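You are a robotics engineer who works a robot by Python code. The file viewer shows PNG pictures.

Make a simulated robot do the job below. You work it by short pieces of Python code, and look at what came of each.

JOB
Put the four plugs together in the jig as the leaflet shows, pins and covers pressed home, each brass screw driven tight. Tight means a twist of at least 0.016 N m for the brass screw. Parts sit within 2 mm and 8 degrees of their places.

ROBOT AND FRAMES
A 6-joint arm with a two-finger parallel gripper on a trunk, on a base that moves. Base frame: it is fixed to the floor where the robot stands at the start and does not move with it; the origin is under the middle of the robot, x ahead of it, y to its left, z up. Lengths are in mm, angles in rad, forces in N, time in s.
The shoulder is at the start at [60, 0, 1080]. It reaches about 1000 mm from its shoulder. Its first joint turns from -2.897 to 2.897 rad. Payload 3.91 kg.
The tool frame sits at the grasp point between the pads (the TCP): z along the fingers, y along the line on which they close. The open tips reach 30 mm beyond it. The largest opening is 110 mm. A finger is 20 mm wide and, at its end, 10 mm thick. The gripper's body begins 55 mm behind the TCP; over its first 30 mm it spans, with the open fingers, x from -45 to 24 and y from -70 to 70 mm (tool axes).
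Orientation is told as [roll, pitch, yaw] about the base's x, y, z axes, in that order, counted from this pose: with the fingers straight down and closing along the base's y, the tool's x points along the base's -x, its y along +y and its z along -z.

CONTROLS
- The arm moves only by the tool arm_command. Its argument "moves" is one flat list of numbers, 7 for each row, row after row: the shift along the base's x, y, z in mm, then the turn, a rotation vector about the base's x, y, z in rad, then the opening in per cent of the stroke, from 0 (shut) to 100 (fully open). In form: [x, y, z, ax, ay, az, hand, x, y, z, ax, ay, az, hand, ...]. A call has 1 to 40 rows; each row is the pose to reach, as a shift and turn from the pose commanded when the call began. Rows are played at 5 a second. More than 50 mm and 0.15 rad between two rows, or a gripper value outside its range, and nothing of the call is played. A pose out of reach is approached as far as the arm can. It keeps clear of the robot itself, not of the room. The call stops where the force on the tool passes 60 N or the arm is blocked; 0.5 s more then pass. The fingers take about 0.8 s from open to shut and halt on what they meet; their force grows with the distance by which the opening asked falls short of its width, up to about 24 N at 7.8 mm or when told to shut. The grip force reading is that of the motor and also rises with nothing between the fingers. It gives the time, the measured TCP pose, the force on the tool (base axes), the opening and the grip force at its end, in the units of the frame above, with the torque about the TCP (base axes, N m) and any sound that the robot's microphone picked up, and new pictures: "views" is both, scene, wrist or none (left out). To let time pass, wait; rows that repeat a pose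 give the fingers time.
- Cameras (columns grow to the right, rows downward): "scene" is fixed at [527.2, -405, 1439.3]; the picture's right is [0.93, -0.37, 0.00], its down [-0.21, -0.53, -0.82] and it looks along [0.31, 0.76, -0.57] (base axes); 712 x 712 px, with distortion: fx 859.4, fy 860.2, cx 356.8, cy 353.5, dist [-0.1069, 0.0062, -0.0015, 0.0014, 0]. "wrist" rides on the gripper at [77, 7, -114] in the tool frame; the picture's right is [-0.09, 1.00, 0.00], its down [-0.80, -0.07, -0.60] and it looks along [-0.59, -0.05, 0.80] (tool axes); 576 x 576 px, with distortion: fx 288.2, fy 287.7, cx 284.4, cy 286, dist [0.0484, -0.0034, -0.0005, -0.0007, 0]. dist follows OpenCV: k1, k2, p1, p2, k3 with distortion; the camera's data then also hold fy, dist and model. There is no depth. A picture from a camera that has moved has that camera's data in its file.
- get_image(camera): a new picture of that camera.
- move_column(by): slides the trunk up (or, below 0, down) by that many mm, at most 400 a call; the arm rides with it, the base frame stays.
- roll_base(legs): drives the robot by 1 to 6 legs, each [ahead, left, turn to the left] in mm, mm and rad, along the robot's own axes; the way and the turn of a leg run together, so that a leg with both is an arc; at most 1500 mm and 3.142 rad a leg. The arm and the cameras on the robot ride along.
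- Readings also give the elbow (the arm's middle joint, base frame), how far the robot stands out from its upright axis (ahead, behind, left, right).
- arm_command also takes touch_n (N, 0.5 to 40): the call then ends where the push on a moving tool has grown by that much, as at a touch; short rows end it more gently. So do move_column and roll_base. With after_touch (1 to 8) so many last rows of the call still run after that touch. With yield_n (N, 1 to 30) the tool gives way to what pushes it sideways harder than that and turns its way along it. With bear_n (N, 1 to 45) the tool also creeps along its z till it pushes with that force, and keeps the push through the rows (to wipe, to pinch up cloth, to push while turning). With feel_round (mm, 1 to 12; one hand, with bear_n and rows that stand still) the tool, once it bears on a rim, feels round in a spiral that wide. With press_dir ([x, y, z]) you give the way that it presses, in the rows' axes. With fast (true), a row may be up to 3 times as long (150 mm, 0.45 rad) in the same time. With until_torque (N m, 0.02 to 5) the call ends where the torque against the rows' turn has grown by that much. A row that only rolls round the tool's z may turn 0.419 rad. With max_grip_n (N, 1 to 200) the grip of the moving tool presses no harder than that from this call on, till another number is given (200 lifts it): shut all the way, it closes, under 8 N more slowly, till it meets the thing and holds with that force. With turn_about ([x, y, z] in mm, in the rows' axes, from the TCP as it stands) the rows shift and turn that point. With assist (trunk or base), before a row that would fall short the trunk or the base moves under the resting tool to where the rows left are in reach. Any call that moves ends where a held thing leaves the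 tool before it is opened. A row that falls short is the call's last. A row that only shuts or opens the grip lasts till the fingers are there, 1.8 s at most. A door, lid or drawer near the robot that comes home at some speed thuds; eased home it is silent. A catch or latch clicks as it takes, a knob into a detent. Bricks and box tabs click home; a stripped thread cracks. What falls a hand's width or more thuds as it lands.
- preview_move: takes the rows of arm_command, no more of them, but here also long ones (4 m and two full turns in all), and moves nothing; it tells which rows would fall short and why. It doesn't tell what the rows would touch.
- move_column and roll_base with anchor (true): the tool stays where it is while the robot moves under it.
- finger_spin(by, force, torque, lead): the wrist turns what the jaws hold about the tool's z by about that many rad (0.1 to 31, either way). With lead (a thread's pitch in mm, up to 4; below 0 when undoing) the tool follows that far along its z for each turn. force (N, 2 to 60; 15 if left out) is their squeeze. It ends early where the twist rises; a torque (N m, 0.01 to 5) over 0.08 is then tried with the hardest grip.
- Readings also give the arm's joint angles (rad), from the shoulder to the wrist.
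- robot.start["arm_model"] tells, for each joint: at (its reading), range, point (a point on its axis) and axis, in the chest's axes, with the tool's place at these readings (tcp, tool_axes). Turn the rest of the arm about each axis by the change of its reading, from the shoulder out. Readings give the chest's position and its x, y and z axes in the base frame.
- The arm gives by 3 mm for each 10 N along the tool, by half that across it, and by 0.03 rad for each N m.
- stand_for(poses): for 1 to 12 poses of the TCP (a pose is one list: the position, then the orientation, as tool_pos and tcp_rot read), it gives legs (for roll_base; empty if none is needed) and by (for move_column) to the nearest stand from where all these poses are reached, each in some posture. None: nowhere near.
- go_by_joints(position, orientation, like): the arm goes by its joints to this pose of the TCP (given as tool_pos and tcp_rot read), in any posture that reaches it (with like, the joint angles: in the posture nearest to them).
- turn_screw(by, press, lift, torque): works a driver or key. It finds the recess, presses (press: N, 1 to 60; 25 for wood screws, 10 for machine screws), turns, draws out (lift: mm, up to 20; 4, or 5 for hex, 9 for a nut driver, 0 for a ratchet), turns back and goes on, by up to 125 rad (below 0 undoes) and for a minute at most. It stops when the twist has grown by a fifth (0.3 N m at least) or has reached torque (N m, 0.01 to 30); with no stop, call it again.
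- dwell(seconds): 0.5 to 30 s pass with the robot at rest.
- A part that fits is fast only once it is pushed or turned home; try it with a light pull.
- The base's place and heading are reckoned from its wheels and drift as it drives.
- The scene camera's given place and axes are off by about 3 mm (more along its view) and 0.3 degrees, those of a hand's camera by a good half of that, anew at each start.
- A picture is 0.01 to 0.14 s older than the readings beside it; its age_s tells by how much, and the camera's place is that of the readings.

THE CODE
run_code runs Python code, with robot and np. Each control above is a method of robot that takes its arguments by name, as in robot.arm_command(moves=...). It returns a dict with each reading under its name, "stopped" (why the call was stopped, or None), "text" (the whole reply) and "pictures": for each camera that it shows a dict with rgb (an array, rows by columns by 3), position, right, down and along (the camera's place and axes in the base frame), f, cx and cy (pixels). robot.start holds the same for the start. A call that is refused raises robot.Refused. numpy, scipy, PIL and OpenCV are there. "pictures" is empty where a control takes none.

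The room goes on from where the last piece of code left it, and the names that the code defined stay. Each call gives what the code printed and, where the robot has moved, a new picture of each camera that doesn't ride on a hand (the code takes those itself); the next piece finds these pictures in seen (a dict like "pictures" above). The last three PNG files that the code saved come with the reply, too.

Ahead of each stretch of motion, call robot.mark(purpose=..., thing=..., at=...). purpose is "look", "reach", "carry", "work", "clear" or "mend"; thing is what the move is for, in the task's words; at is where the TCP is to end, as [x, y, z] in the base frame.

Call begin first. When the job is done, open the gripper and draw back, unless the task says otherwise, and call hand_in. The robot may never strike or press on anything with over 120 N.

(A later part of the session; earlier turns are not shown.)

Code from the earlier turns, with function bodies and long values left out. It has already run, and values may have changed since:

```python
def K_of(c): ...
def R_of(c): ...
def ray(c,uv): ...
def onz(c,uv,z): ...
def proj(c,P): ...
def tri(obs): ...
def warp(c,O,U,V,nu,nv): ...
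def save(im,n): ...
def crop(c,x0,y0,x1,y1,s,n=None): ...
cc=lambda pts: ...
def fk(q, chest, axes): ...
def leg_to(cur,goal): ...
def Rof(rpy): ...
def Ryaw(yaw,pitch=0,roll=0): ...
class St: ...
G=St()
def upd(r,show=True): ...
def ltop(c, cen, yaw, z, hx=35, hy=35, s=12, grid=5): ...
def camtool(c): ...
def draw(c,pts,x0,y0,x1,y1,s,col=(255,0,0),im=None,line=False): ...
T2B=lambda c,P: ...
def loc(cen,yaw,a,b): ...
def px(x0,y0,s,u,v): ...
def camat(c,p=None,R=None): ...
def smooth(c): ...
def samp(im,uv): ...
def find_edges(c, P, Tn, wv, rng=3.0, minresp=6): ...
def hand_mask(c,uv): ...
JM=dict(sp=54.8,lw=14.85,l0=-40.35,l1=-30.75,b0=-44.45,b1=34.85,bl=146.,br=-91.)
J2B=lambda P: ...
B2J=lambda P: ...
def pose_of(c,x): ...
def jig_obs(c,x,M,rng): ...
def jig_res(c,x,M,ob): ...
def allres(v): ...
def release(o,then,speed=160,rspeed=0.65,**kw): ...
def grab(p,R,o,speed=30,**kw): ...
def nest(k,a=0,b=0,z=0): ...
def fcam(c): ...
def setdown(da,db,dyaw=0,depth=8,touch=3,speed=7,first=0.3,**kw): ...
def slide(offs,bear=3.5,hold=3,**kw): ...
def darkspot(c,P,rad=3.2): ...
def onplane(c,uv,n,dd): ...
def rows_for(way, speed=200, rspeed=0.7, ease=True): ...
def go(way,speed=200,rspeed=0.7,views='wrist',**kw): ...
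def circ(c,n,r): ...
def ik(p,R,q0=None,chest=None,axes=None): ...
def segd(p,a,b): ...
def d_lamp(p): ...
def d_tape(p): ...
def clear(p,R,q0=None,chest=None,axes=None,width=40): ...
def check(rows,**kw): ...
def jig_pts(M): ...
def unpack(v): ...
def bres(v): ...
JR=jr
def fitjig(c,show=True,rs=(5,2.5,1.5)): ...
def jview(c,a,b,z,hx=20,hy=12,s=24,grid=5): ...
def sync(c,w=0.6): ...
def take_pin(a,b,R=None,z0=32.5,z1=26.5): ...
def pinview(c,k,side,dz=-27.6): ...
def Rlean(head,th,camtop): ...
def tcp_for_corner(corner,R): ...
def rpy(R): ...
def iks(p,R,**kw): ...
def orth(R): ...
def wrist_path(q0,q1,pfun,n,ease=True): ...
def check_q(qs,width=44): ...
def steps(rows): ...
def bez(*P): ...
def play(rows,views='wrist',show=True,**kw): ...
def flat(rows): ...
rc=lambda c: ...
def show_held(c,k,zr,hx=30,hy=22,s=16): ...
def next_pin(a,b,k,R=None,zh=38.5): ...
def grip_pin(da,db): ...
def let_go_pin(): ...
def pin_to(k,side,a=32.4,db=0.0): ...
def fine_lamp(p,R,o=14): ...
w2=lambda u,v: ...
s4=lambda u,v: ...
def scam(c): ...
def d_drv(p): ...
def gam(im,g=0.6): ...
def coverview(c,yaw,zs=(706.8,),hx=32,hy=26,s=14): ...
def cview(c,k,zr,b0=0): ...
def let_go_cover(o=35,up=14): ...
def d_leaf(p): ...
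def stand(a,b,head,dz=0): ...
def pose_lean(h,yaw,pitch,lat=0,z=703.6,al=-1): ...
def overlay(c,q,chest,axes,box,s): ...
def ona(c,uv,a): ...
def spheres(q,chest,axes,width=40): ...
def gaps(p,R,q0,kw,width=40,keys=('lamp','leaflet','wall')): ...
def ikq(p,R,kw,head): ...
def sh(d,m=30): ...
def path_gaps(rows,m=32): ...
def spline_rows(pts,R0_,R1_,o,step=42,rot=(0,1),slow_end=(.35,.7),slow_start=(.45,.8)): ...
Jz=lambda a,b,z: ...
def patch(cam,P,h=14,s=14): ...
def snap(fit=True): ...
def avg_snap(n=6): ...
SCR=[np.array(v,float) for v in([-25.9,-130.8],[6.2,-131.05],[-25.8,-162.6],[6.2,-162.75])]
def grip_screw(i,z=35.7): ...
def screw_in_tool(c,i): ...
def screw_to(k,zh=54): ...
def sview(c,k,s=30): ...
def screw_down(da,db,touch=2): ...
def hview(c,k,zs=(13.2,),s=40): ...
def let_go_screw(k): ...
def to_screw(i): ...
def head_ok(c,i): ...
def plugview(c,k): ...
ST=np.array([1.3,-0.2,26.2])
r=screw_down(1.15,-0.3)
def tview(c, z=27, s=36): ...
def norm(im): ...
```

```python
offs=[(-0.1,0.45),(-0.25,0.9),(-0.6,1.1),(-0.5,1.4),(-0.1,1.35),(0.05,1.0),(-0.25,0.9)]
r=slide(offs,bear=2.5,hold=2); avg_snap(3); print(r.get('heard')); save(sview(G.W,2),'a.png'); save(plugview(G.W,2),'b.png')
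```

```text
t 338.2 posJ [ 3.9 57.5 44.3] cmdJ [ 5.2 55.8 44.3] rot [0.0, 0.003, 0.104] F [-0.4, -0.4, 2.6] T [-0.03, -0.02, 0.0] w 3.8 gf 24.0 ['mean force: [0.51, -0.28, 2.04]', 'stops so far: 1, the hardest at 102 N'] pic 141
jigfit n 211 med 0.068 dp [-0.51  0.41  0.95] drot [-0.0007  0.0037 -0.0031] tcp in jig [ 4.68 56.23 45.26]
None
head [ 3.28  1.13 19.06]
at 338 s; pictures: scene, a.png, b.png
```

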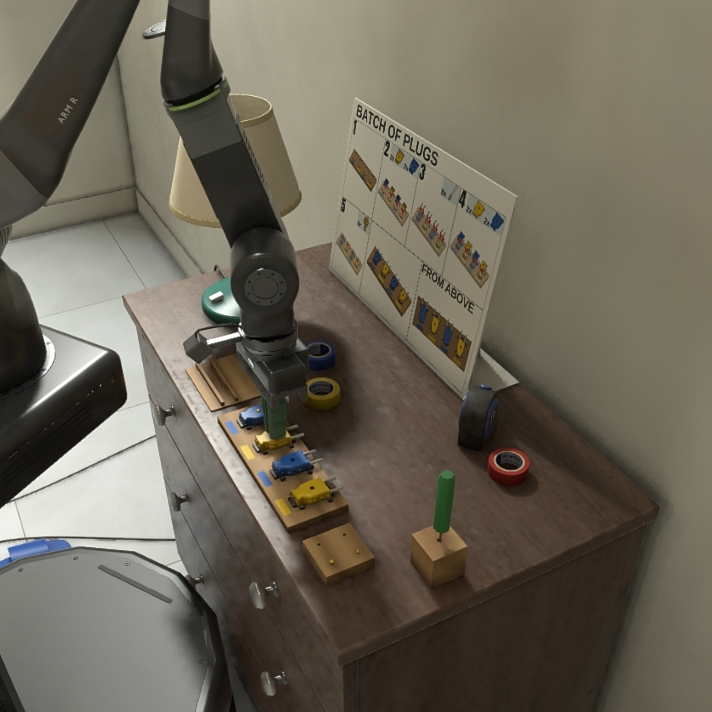

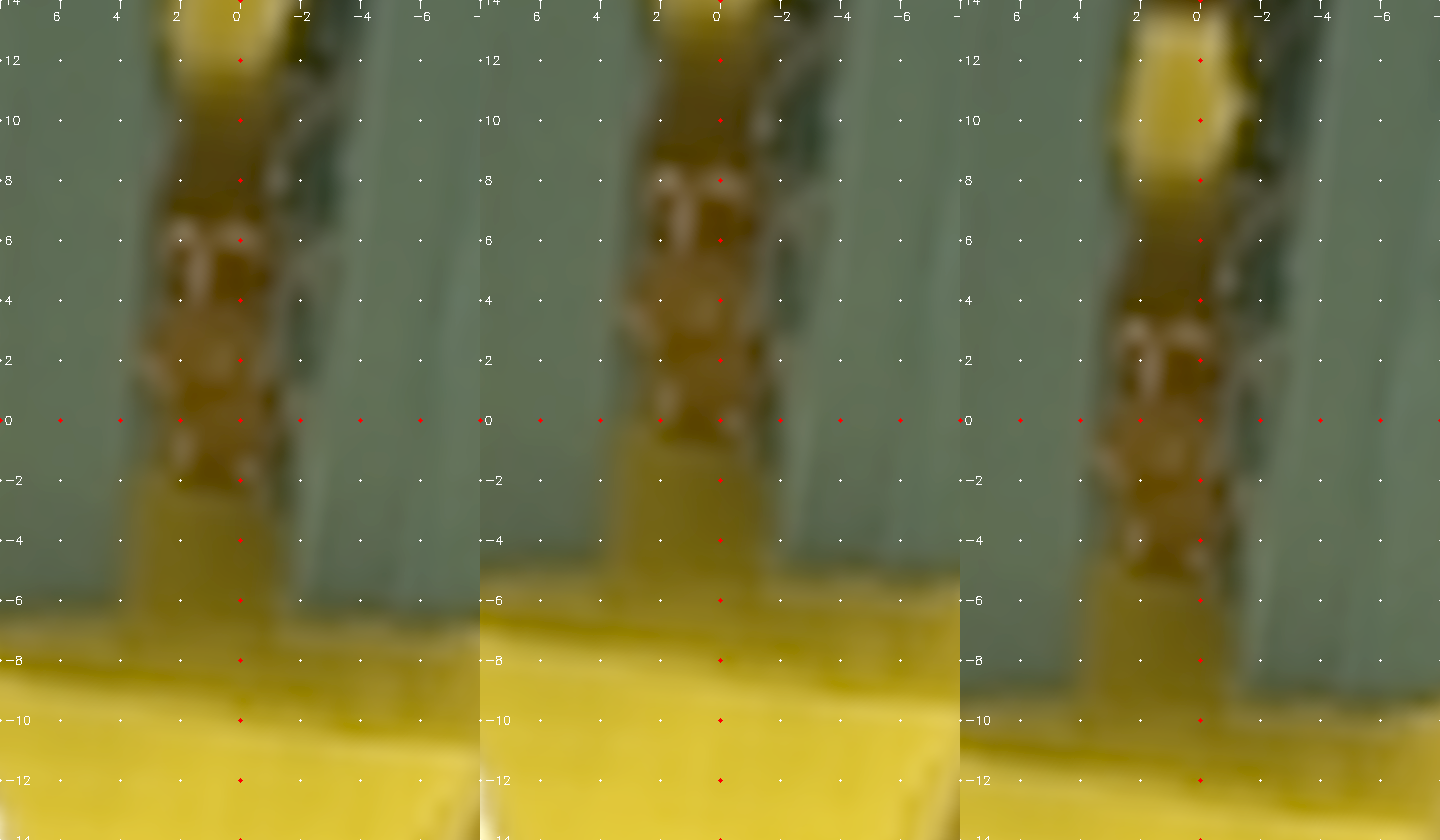

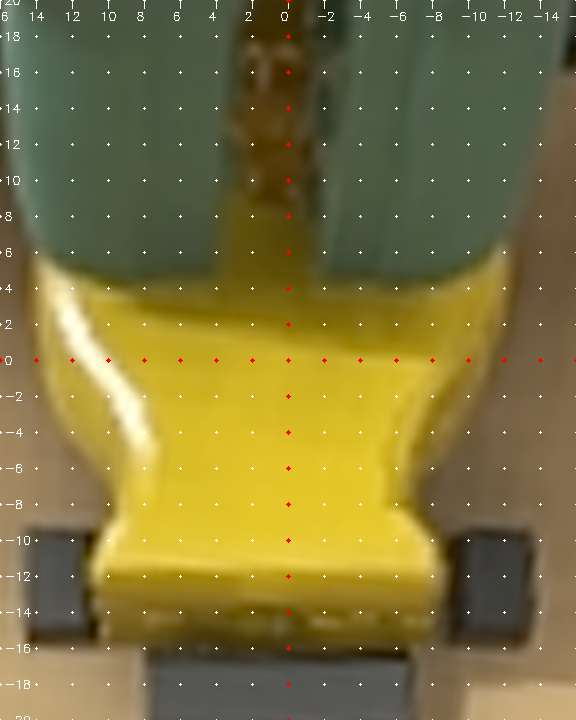

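```python
ST=np.array([0.6,-0.2,27.4])
offs=[(-0.35,-0.15),(-0.7,-0.3),(-1.05,-0.4),(-1.4,-0.3),(-1.4,-0.7),(-1.05,-0.8),(-1.0,-0.5)]
r=slide(offs,bear=2.5,hold=2); avg_snap(3); print(r.get('heard')); save(sview(G.W,2),'a.png'); save(plugview(G.W,2),'b.png')
```

```text
t 340.2 posJ [ 2.5 55.  43. ] cmdJ [ 4.2 55.3 43. ] rot [0.0, 0.002, 0.104] F [0.7, 0.9, 2.4] T [0.01, 0.02, -0.04] w 3.8 gf 24.4 ['mean force: [0.66, -0.36, 2.71]', 'stops so far: 1, the hardest at 102 N'] pic 142
jigfit n 215 med 0.066 dp [-0.4   0.28  0.48] drot [-0.0003  0.0036 -0.003 ] tcp in jig [ 3.79 55.6  43.49]
None
head [ 3.09  0.5  16.09]
at 340 s; pictures: scene, a.png, b.png
```

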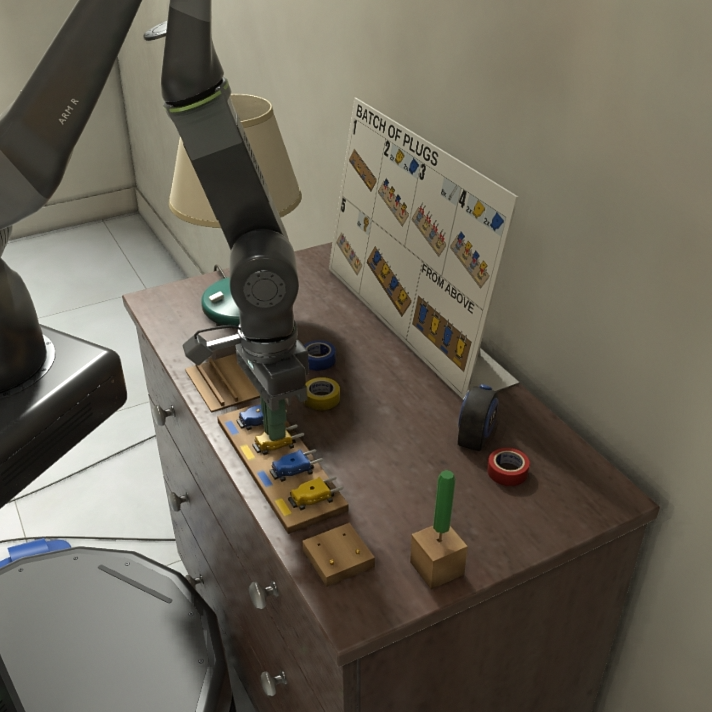

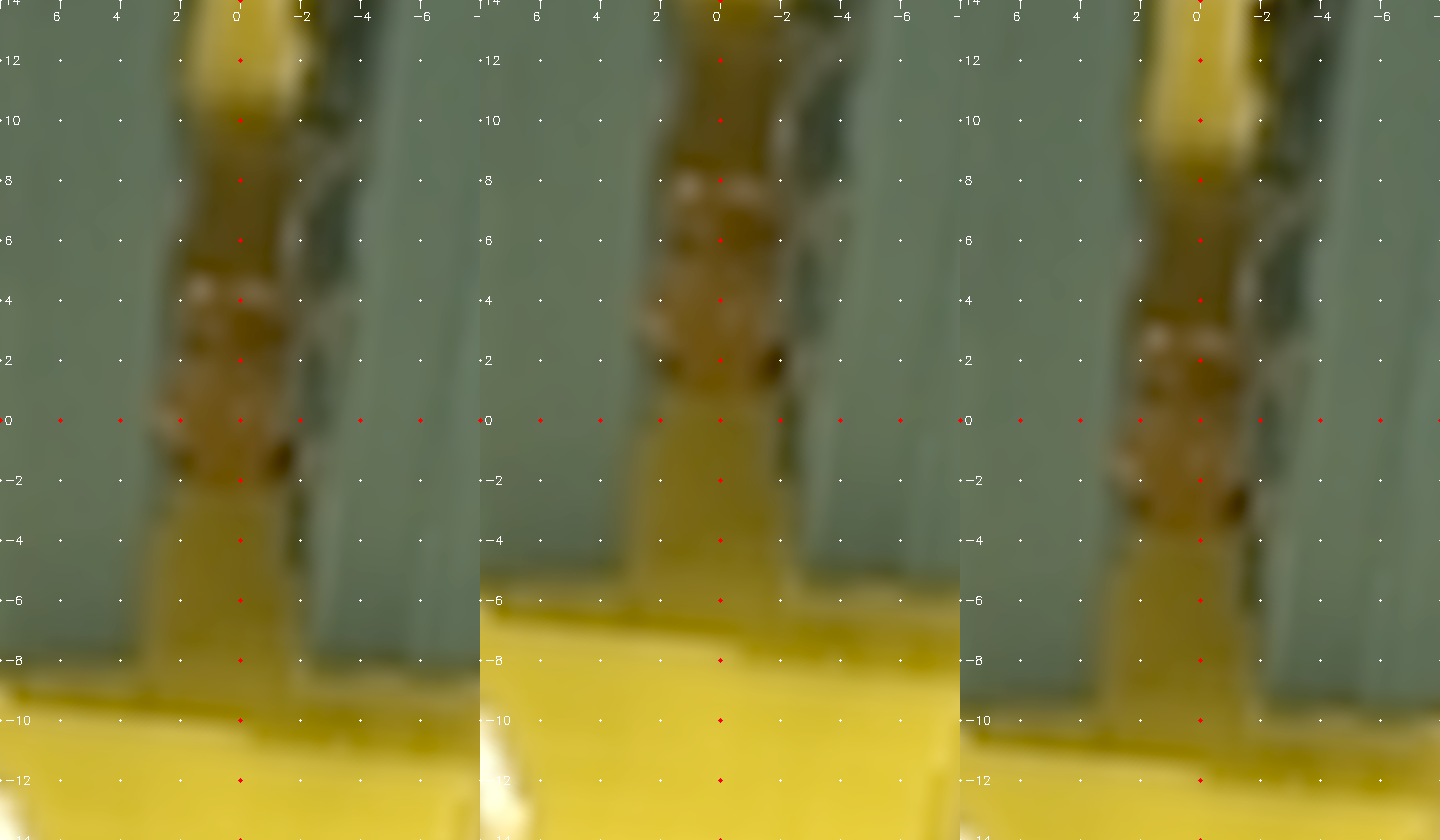

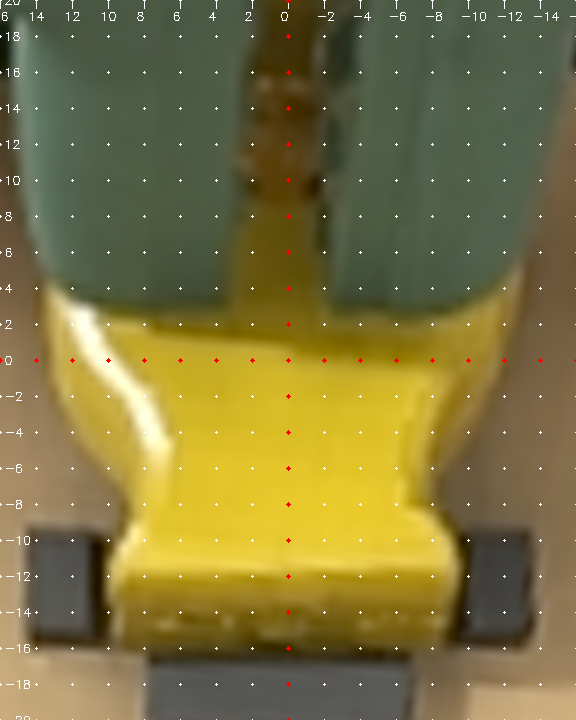

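```python
r=let_go_screw(2)
A=to_screw(3); save(A,'a.png')
```

```text
t 342.1 posJ [ 3.3 55.3 57.2] cmdJ [ 4.2 55.3 56.3] rot [0.002, 0.003, 0.104] F [-0.9, 0.3, -0.1] T [0.01, 0.0, -0.01] w 11.8 gf 0.0 ['stops so far: 1, the hardest at 102 N'] pic 143
jigfit n 218 med 0.067 dp [0.04 0.67 0.37] drot [ 0.0015  0.0051 -0.003 ] tcp in jig [ 4.24 55.99 56.69]
None
t 344.0 posJ [   7.1 -163.4   51.3] cmdJ [   6.2 -163.    49. ] rot [0.004, 0.001, 0.107] F [-0.4, -0.8, -0.3] T [0.01, 0.0, 0.02] w 13.8 gf 0.0 ['stops so far: 1, the hardest at 102 N'] pic 144
jigfit n 70 med 0.11 dp [1.32 0.48 2.73] drot [ 0.0045  0.002  -0.0016] tcp in jig [   7.49 -162.55   51.73]
at 344 s; pictures: scene, b.png, a.png
```

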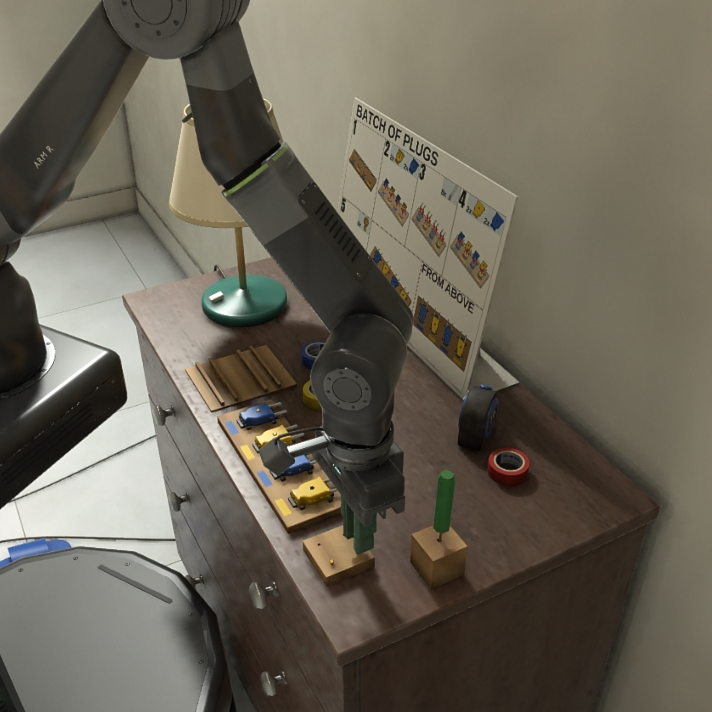

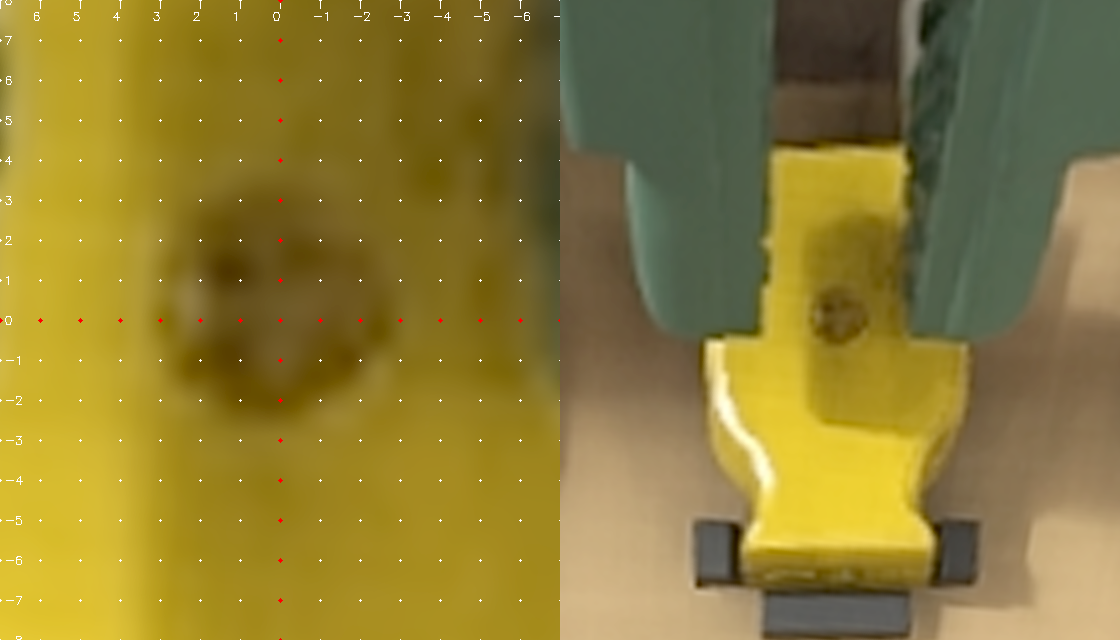

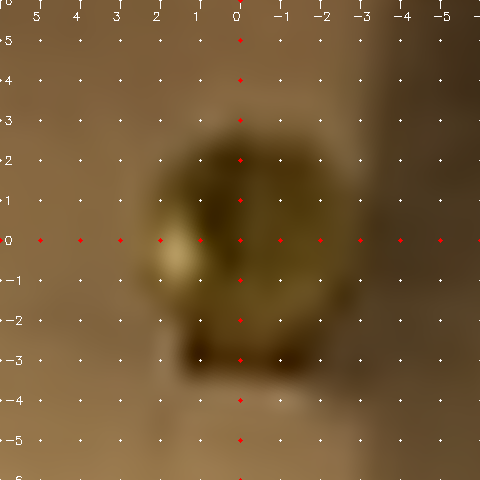

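```python
SCR[3]=SCR[3]+[0.1,-0.35]
def grip_screw(i,z=35.7,w=.65):
    c=G.W; p=c['cp']+w*(c['fp']-c['cp']); tip=B2J(p+c['fR'][:,2]*28); d=np.r_[SCR[i]+[0,0.25]-tip[:2],z-B2J(p)[2]]; print('shift',d.round(2))
    g=G.p+JR@d
    robot.mark(purpose='reach',thing='brass screw',at=list(g))
    rows=rows_for([(g+[0,0,7],G.R,14,40),(g,G.R,14,25)]); rows+=[(g,G.R,0)]
    r=play(rows); fitjig(G.W); avg_snap(3); assert 2.5<r['width']<5.8; return r
r=grip_screw(3); ST=screw_in_tool(G.W,3); print(ST); ST[1]=-0.2; PSg=G.W
r=screw_to(1,zh=53); save(sview(G.W,1),'a.png')
save(np.hstack([norm(tview(c,s=30)) for c in(G.pics[132],PSg,G.W)]+[plugview(G.W,1)]),'b.png')
```

```text
shift [ -0.67  -0.26 -15.08]
t 345.8 posJ [   3.6 -164.    34.4] cmdJ [   5.5 -163.3   33.9] rot [0.002, 0.001, 0.105] F [-0.6, -0.3, -0.3] T [-0.02, 0.0, 0.0] w 3.8 gf 24.1 ['stops so far: 1, the hardest at 102 N'] pic 145
jigfit n 66 med 0.093 dp [-0.61  0.02  0.87] drot [ 0.0027  0.0026 -0.0029] tcp in jig [   4.88 -163.27   34.79]
[-1.487014    0.10629    26.78645065]
t 348.1 posJ [ 3.3  1.8 52.8] cmdJ [ 2.2  0.6 53. ] rot [0.002, 0.001, 0.105] F [-1.0, 0.6, 0.2] T [0.02, 0.04, 0.01] w 3.8 gf 23.8 ['stops so far: 1, the hardest at 102 N'] pic 146
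jigfit n 214 med 0.06 dp [ 0.53  0.52 -0.46] drot [ 0.0028  0.0019 -0.0017] tcp in jig [ 2.77  1.15 52.54]
[1.091, 0.855, 0.0, 1.888, 0.002, 0.398, -0.503]
head [ 4.21  1.03 25.75]
at 348 s; pictures: scene, a.png, b.png
```

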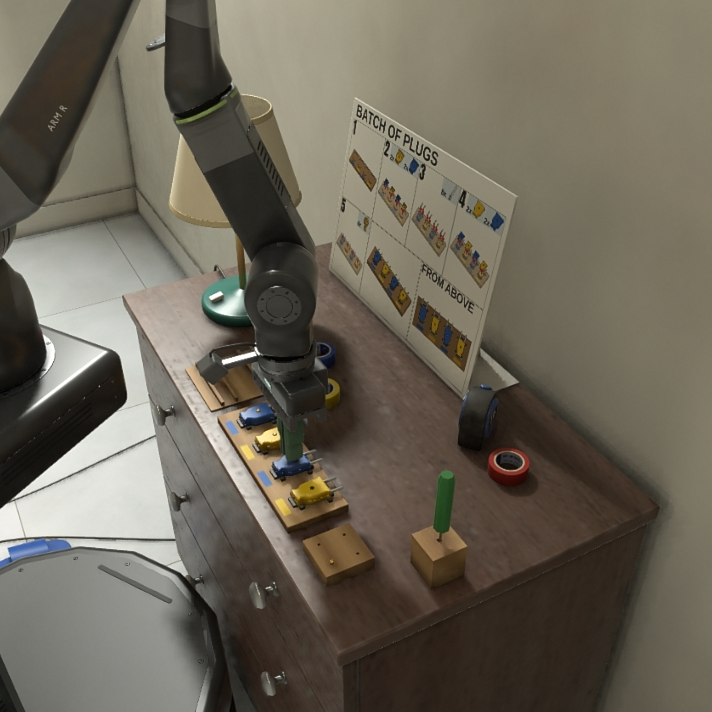

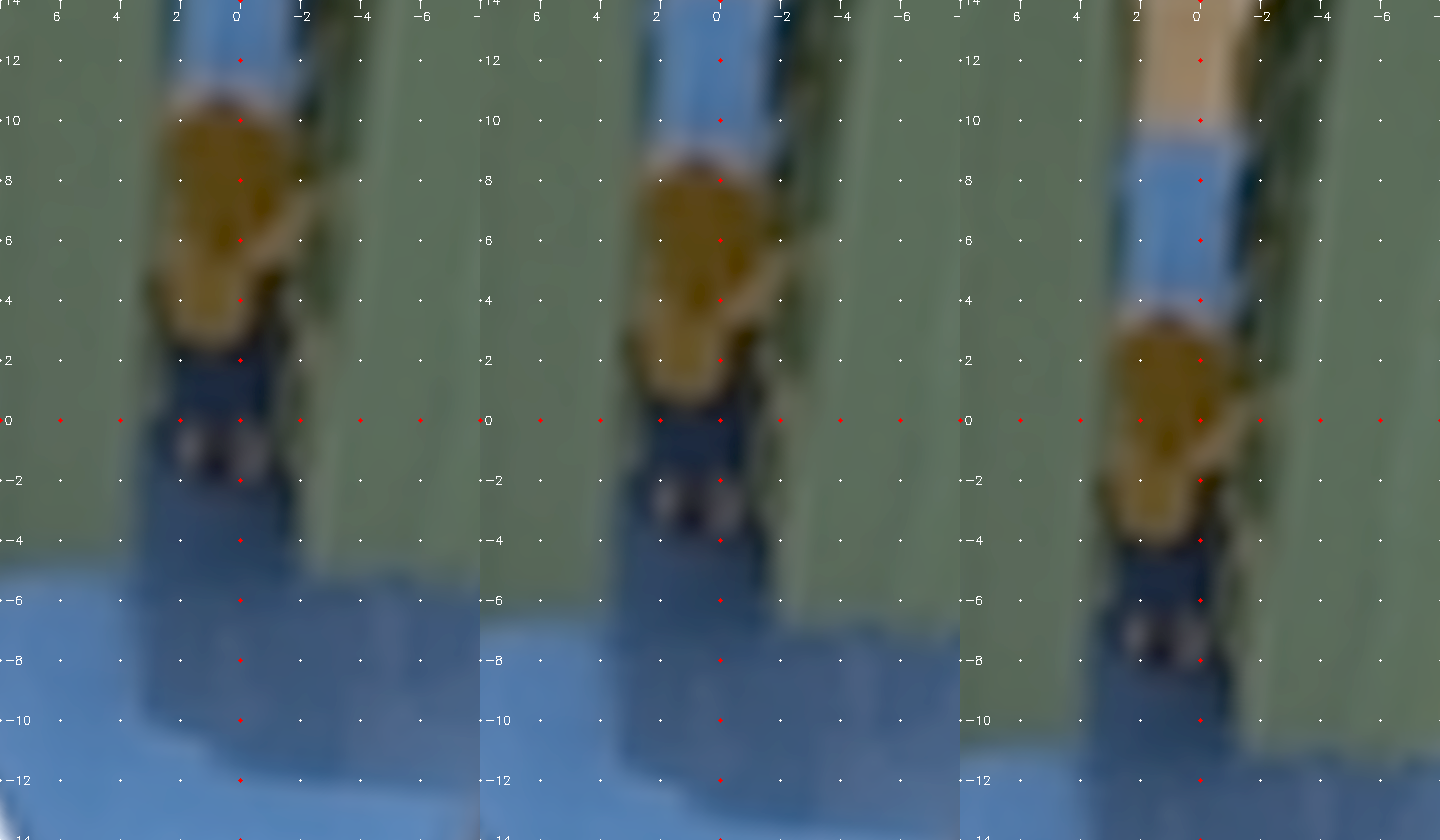

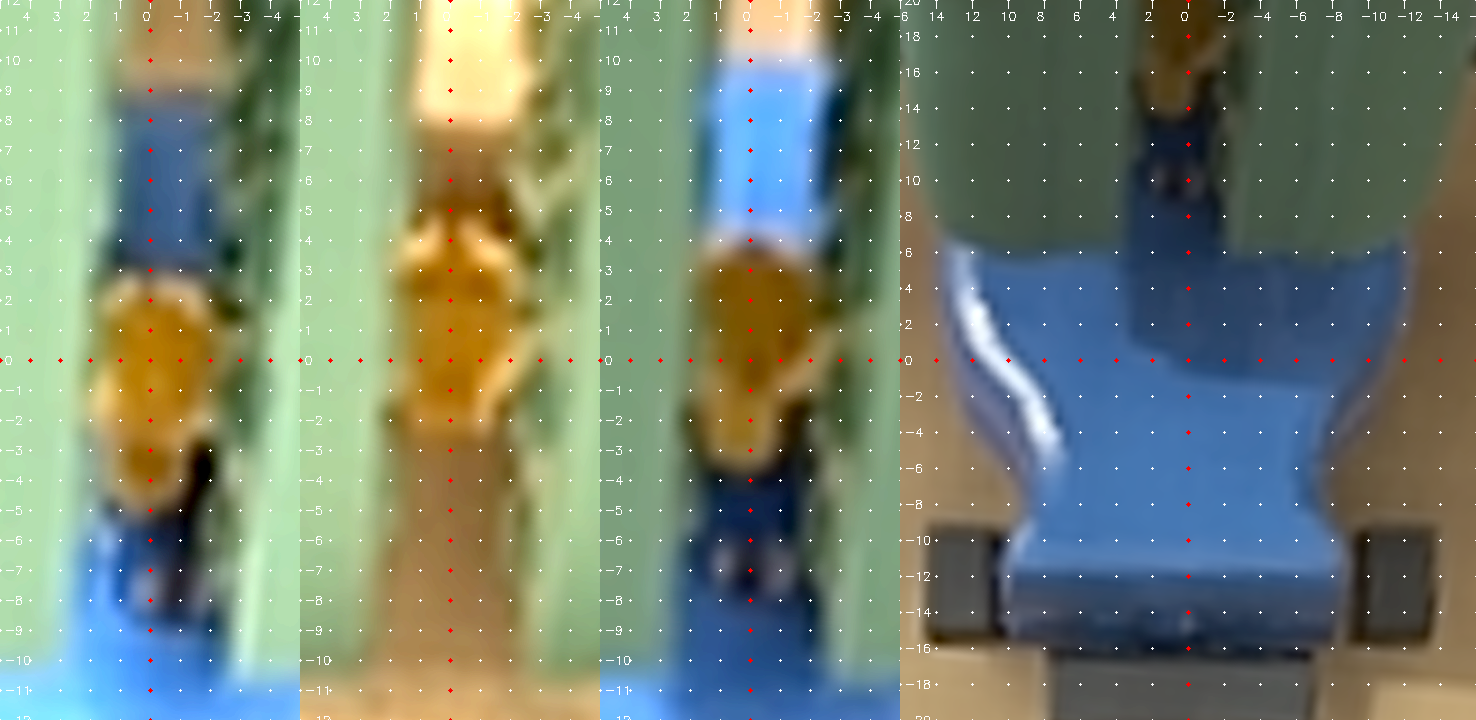

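```python
ST=np.array([-1.4,-0.2,27.1])
r=screw_down(-0.85,-0.35); print(r.get('heard')); save(sview(G.W,1),'a.png'); save(plugview(G.W,1),'b.png')
```

```text
t 350.3 posJ [-0.5  1.3 44.1] cmdJ [ 1.4  0.3 44.1] rot [0.002, 0.001, 0.105] F [0.7, -0.4, 0.4] T [0.0, -0.01, 0.05] w 3.8 gf 23.7 ['stops so far: 1, the hardest at 102 N', 'stopped in row 8: the force on the tool changed by as much as was aske'] pic 147
jigfit n 212 med 0.086 dp [ 0.15 -0.14 -0.16] drot [ 0.0031  0.0019 -0.0018] tcp in jig [ 1.54  0.15 43.95]
None
head [ 2.89  0.03 16.85]
at 350 s; pictures: scene, a.png, b.png
```

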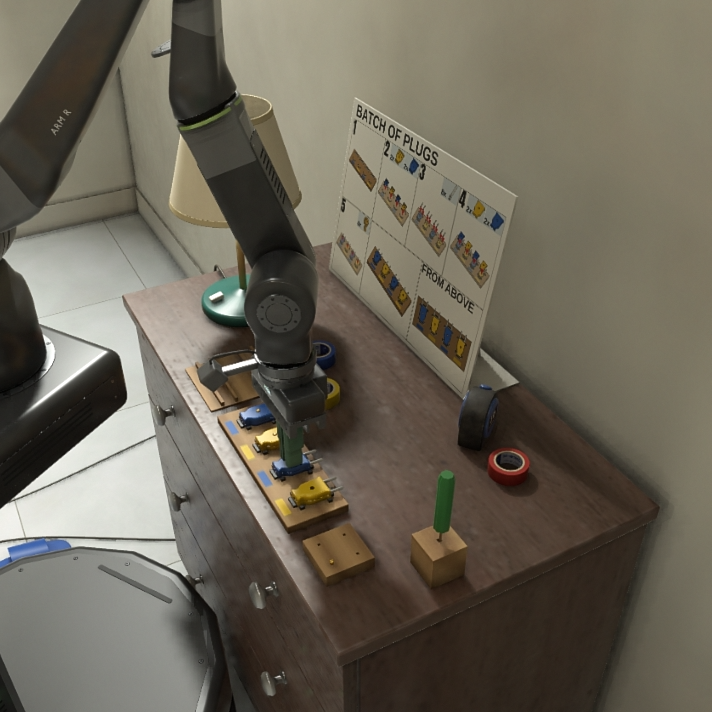

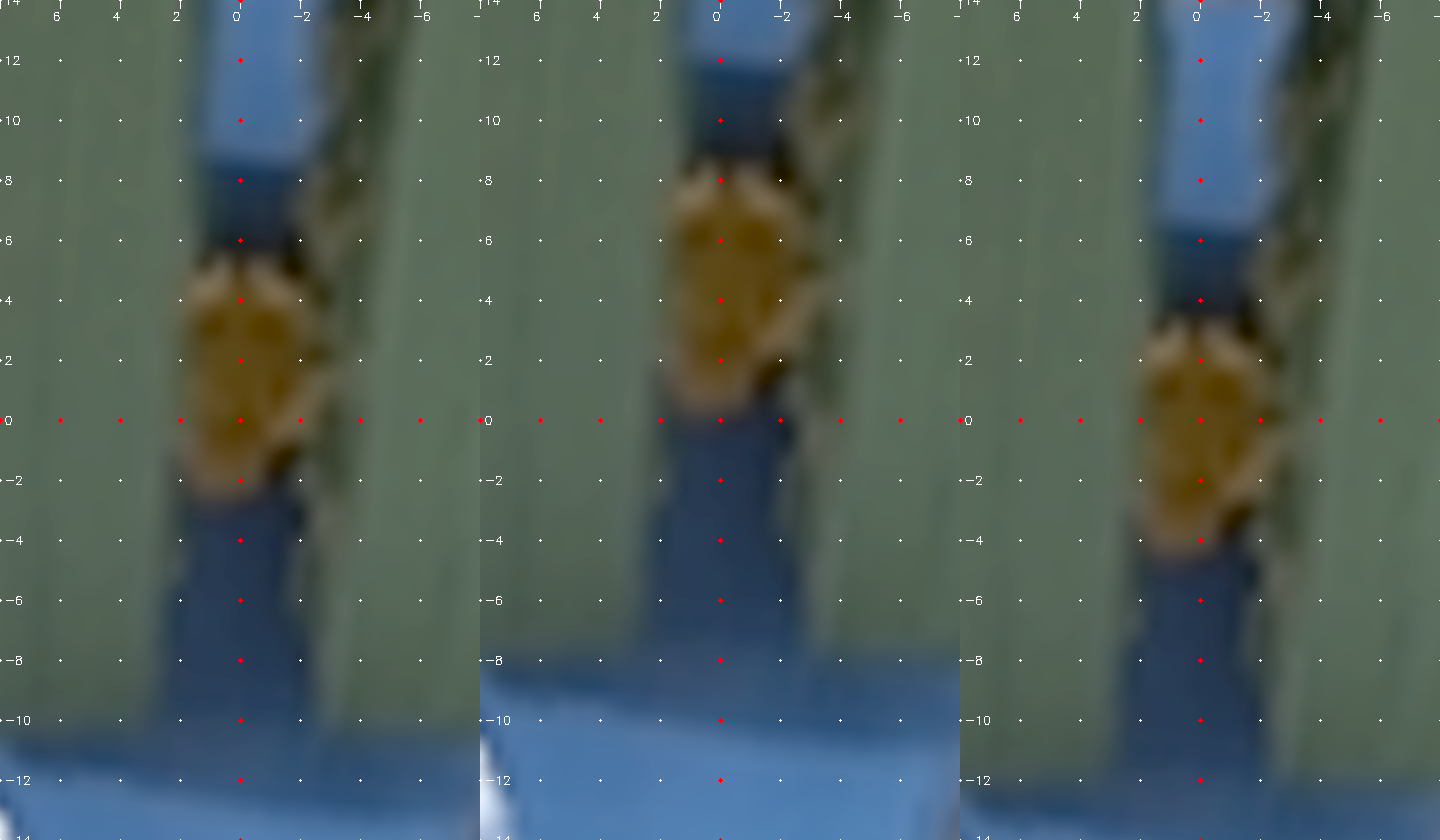

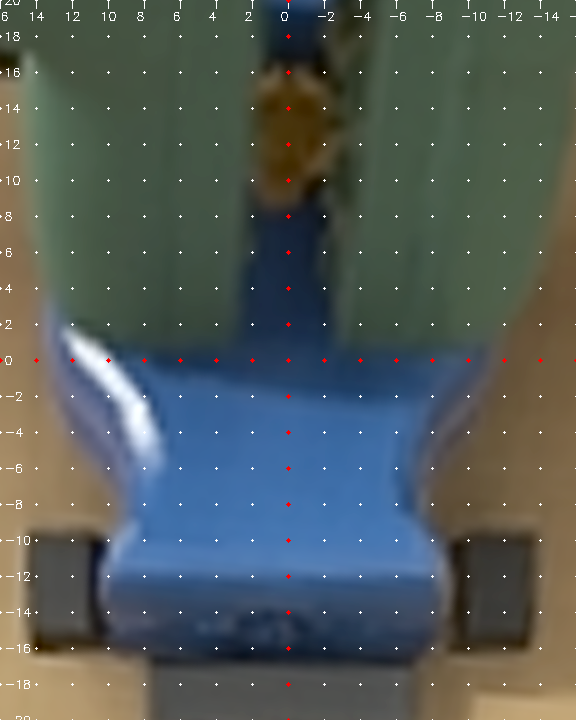

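```python
offs=[(0.05,0.35),(0.1,0.7),(0.3,0.95),(0.0,1.05),(-0.1,0.75),(0.1,0.6)]
r=slide(offs,bear=2.5,hold=2); avg_snap(3); print(r.get('heard')); save(sview(G.W,1),'a.png'); save(plugview(G.W,1),'b.png')
```

```text
t 352.0 posJ [-0.5  1.8 43.7] cmdJ [ 1.5  0.9 43.7] rot [0.002, 0.001, 0.107] F [0.7, -0.3, 1.4] T [0.0, -0.02, -0.03] w 3.8 gf 24.0 ['mean force: [0.87, -0.45, 2.36]', 'stops so far: 1, the hardest at 102 N'] pic 148
jigfit n 212 med 0.092 dp [ 0.04 -0.18 -0.18] drot [ 0.0027  0.0013 -0.0015] tcp in jig [ 1.53  0.7  43.53]
None
head [ 2.9   0.58 16.43]
at 352 s; pictures: scene, a.png, b.png
```

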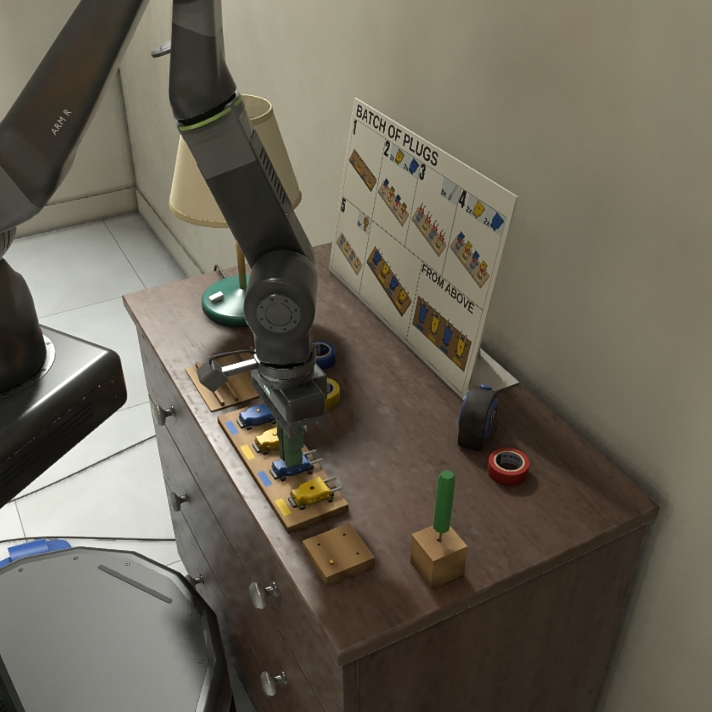

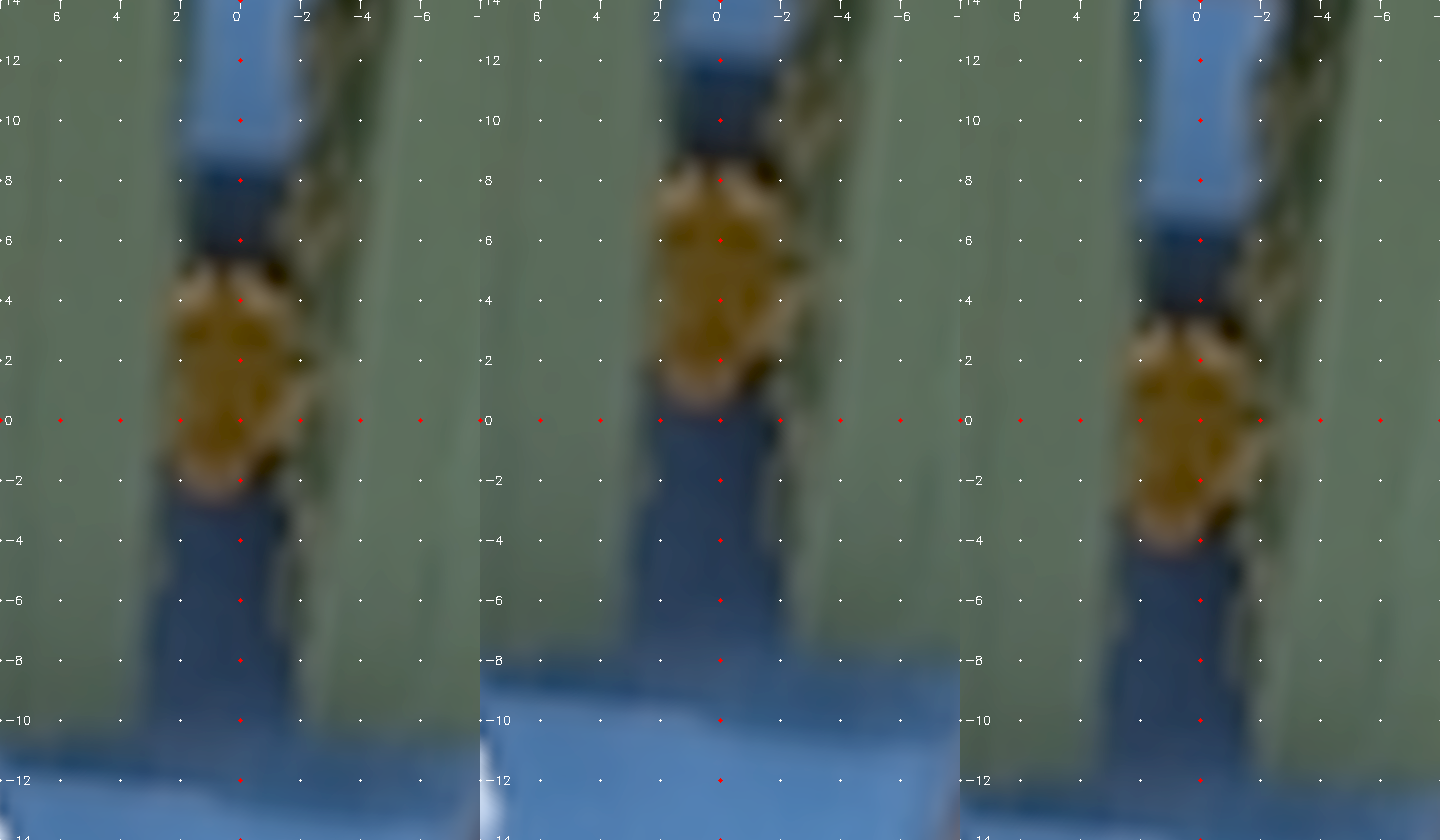

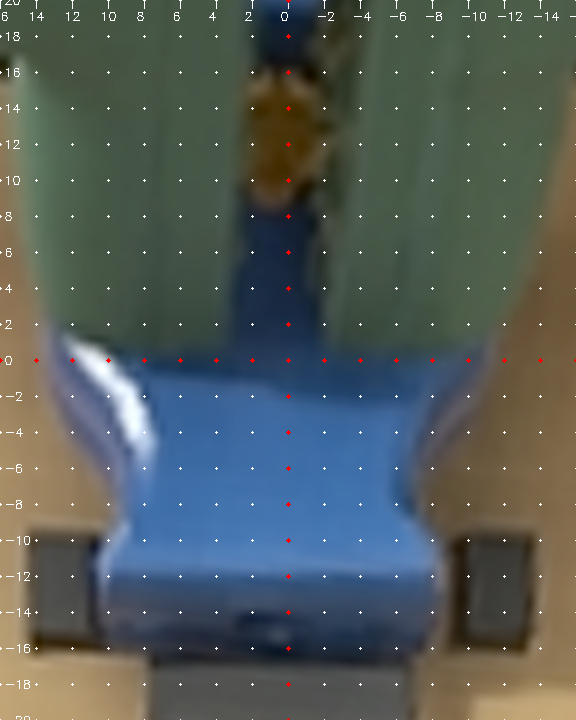

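```python
r=let_go_screw(1)
A=to_screw(2); save(A,'a.png')
```

```text
t 354.2 posJ [ 0.1  1.4 55.1] cmdJ [ 1.5  0.9 57. ] rot [0.004, 0.003, 0.105] F [0.7, -0.2, -0.3] T [0.0, 0.03, -0.01] w 11.7 gf 0.1 ['stops so far: 1, the hardest at 102 N'] pic 149
jigfit n 213 med 0.065 dp [ 0.03 -0.03 -0.46] drot [ 0.0041  0.0037 -0.0018] tcp in jig [ 1.52  0.86 56.55]
None
t 355.9 posJ [ -27.4 -163.4   47.3] cmdJ [ -25.8 -162.3   49. ] rot [0.002, 0.001, 0.107] F [0.0, 0.6, 0.0] T [0.01, -0.01, 0.0] w 13.8 gf 0.0 ['stops so far: 1, the hardest at 102 N'] pic 150
jigfit n 81 med 0.172 dp [ 0.2  -0.04 -1.66] drot [ 0.0007 -0.004  -0.002 ] tcp in jig [ -25.62 -162.37   47.34]
at 356 s; pictures: scene, b.png, a.png
```

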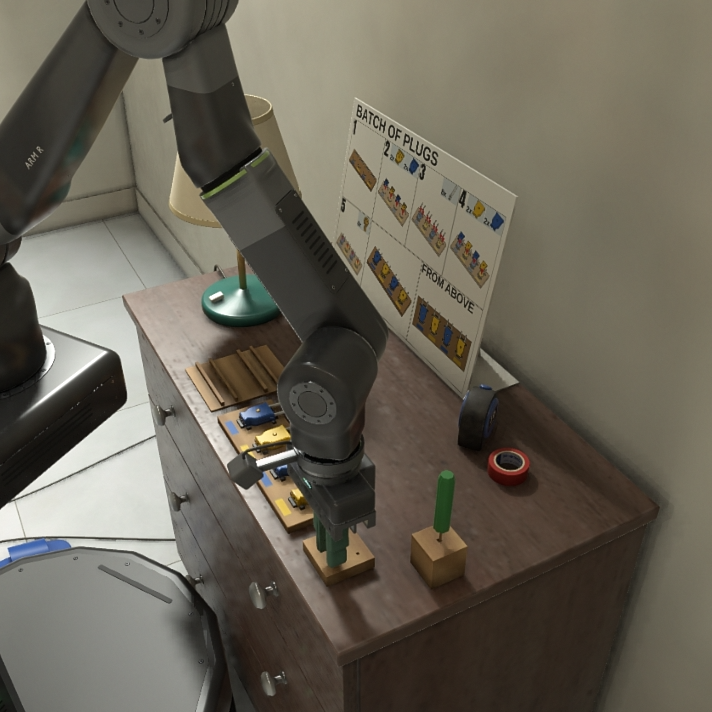

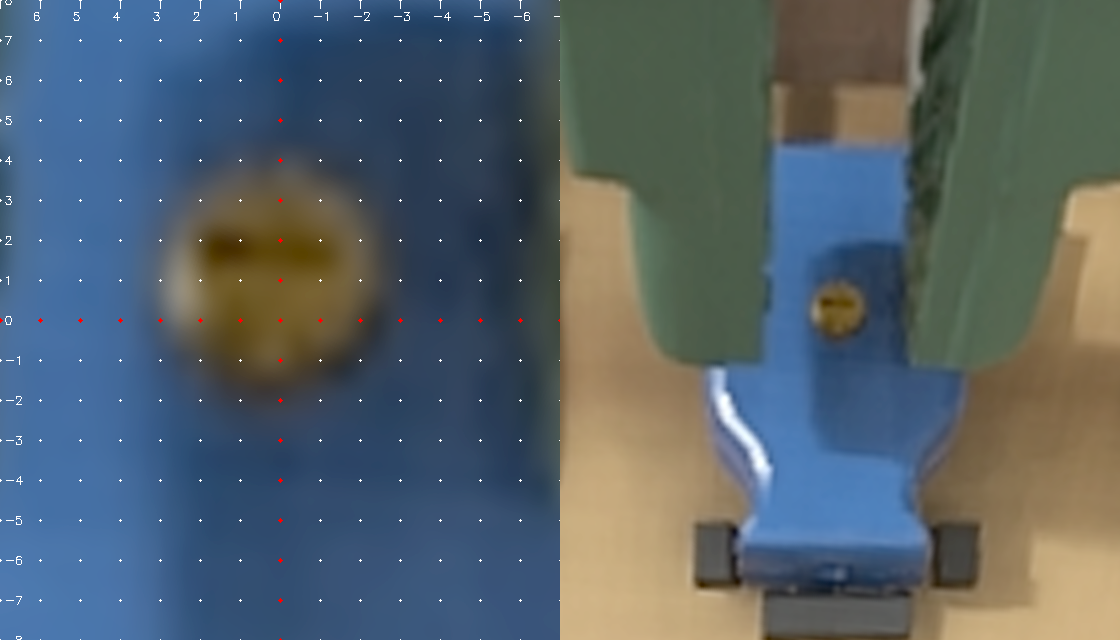

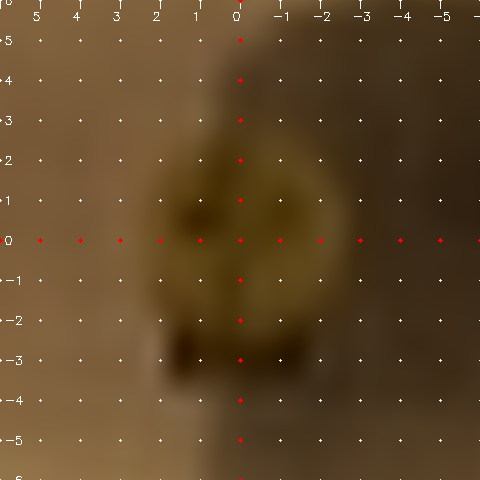

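```python
SCR[2]=SCR[2]+[0.1,-0.1]
r=grip_screw(2,z=35.8); ST=screw_in_tool(G.W,2); print(ST); ST[1]=-0.2; PSg=G.W
r=screw_to(0,zh=53); save(sview(G.W,0),'a.png')
save(np.hstack([norm(tview(c,s=30)) for c in(G.pics[132],PSg,G.W)]+[plugview(G.W,0)]),'b.png')
```

```text
shift [ -0.12  -0.12 -12.12]
t 357.3 posJ [ -27.2 -163.2   35.7] cmdJ [ -25.9 -162.4   36.9] rot [0.002, 0.001, 0.105] F [0.1, -0.7, -0.3] T [-0.04, 0.02, -0.03] w 3.8 gf 24.2 ['stops so far: 1, the hardest at 102 N'] pic 151
jigfit n 61 med 0.128 dp [ 0.12  0.83 -1.18] drot [ 0.0003  0.0016 -0.0024] tcp in jig [ -25.83 -161.62   35.69]
[-0.17435143 -1.08869117 27.69428418]
t 359.3 posJ [  1.2 -55.   51.8] cmdJ [  3.  -55.7  53. ] rot [0.002, 0.001, 0.105] F [0.7, -0.7, 0.1] T [0.02, 0.02, -0.04] w 3.3 gf 24.2 ['stops so far: 1, the hardest at 102 N'] pic 152
jigfit n 161 med 0.07 dp [ 0.08  0.09 -0.8 ] drot [ 0.005   0.0009 -0.0013] tcp in jig [  3.12 -55.58  52.2 ]
[1.21, 0.887, 0.0, 1.777, 0.0, 0.482, -0.62]
head [ 3.27 -0.75 24.51]
at 359 s; pictures: scene, a.png, b.png
```

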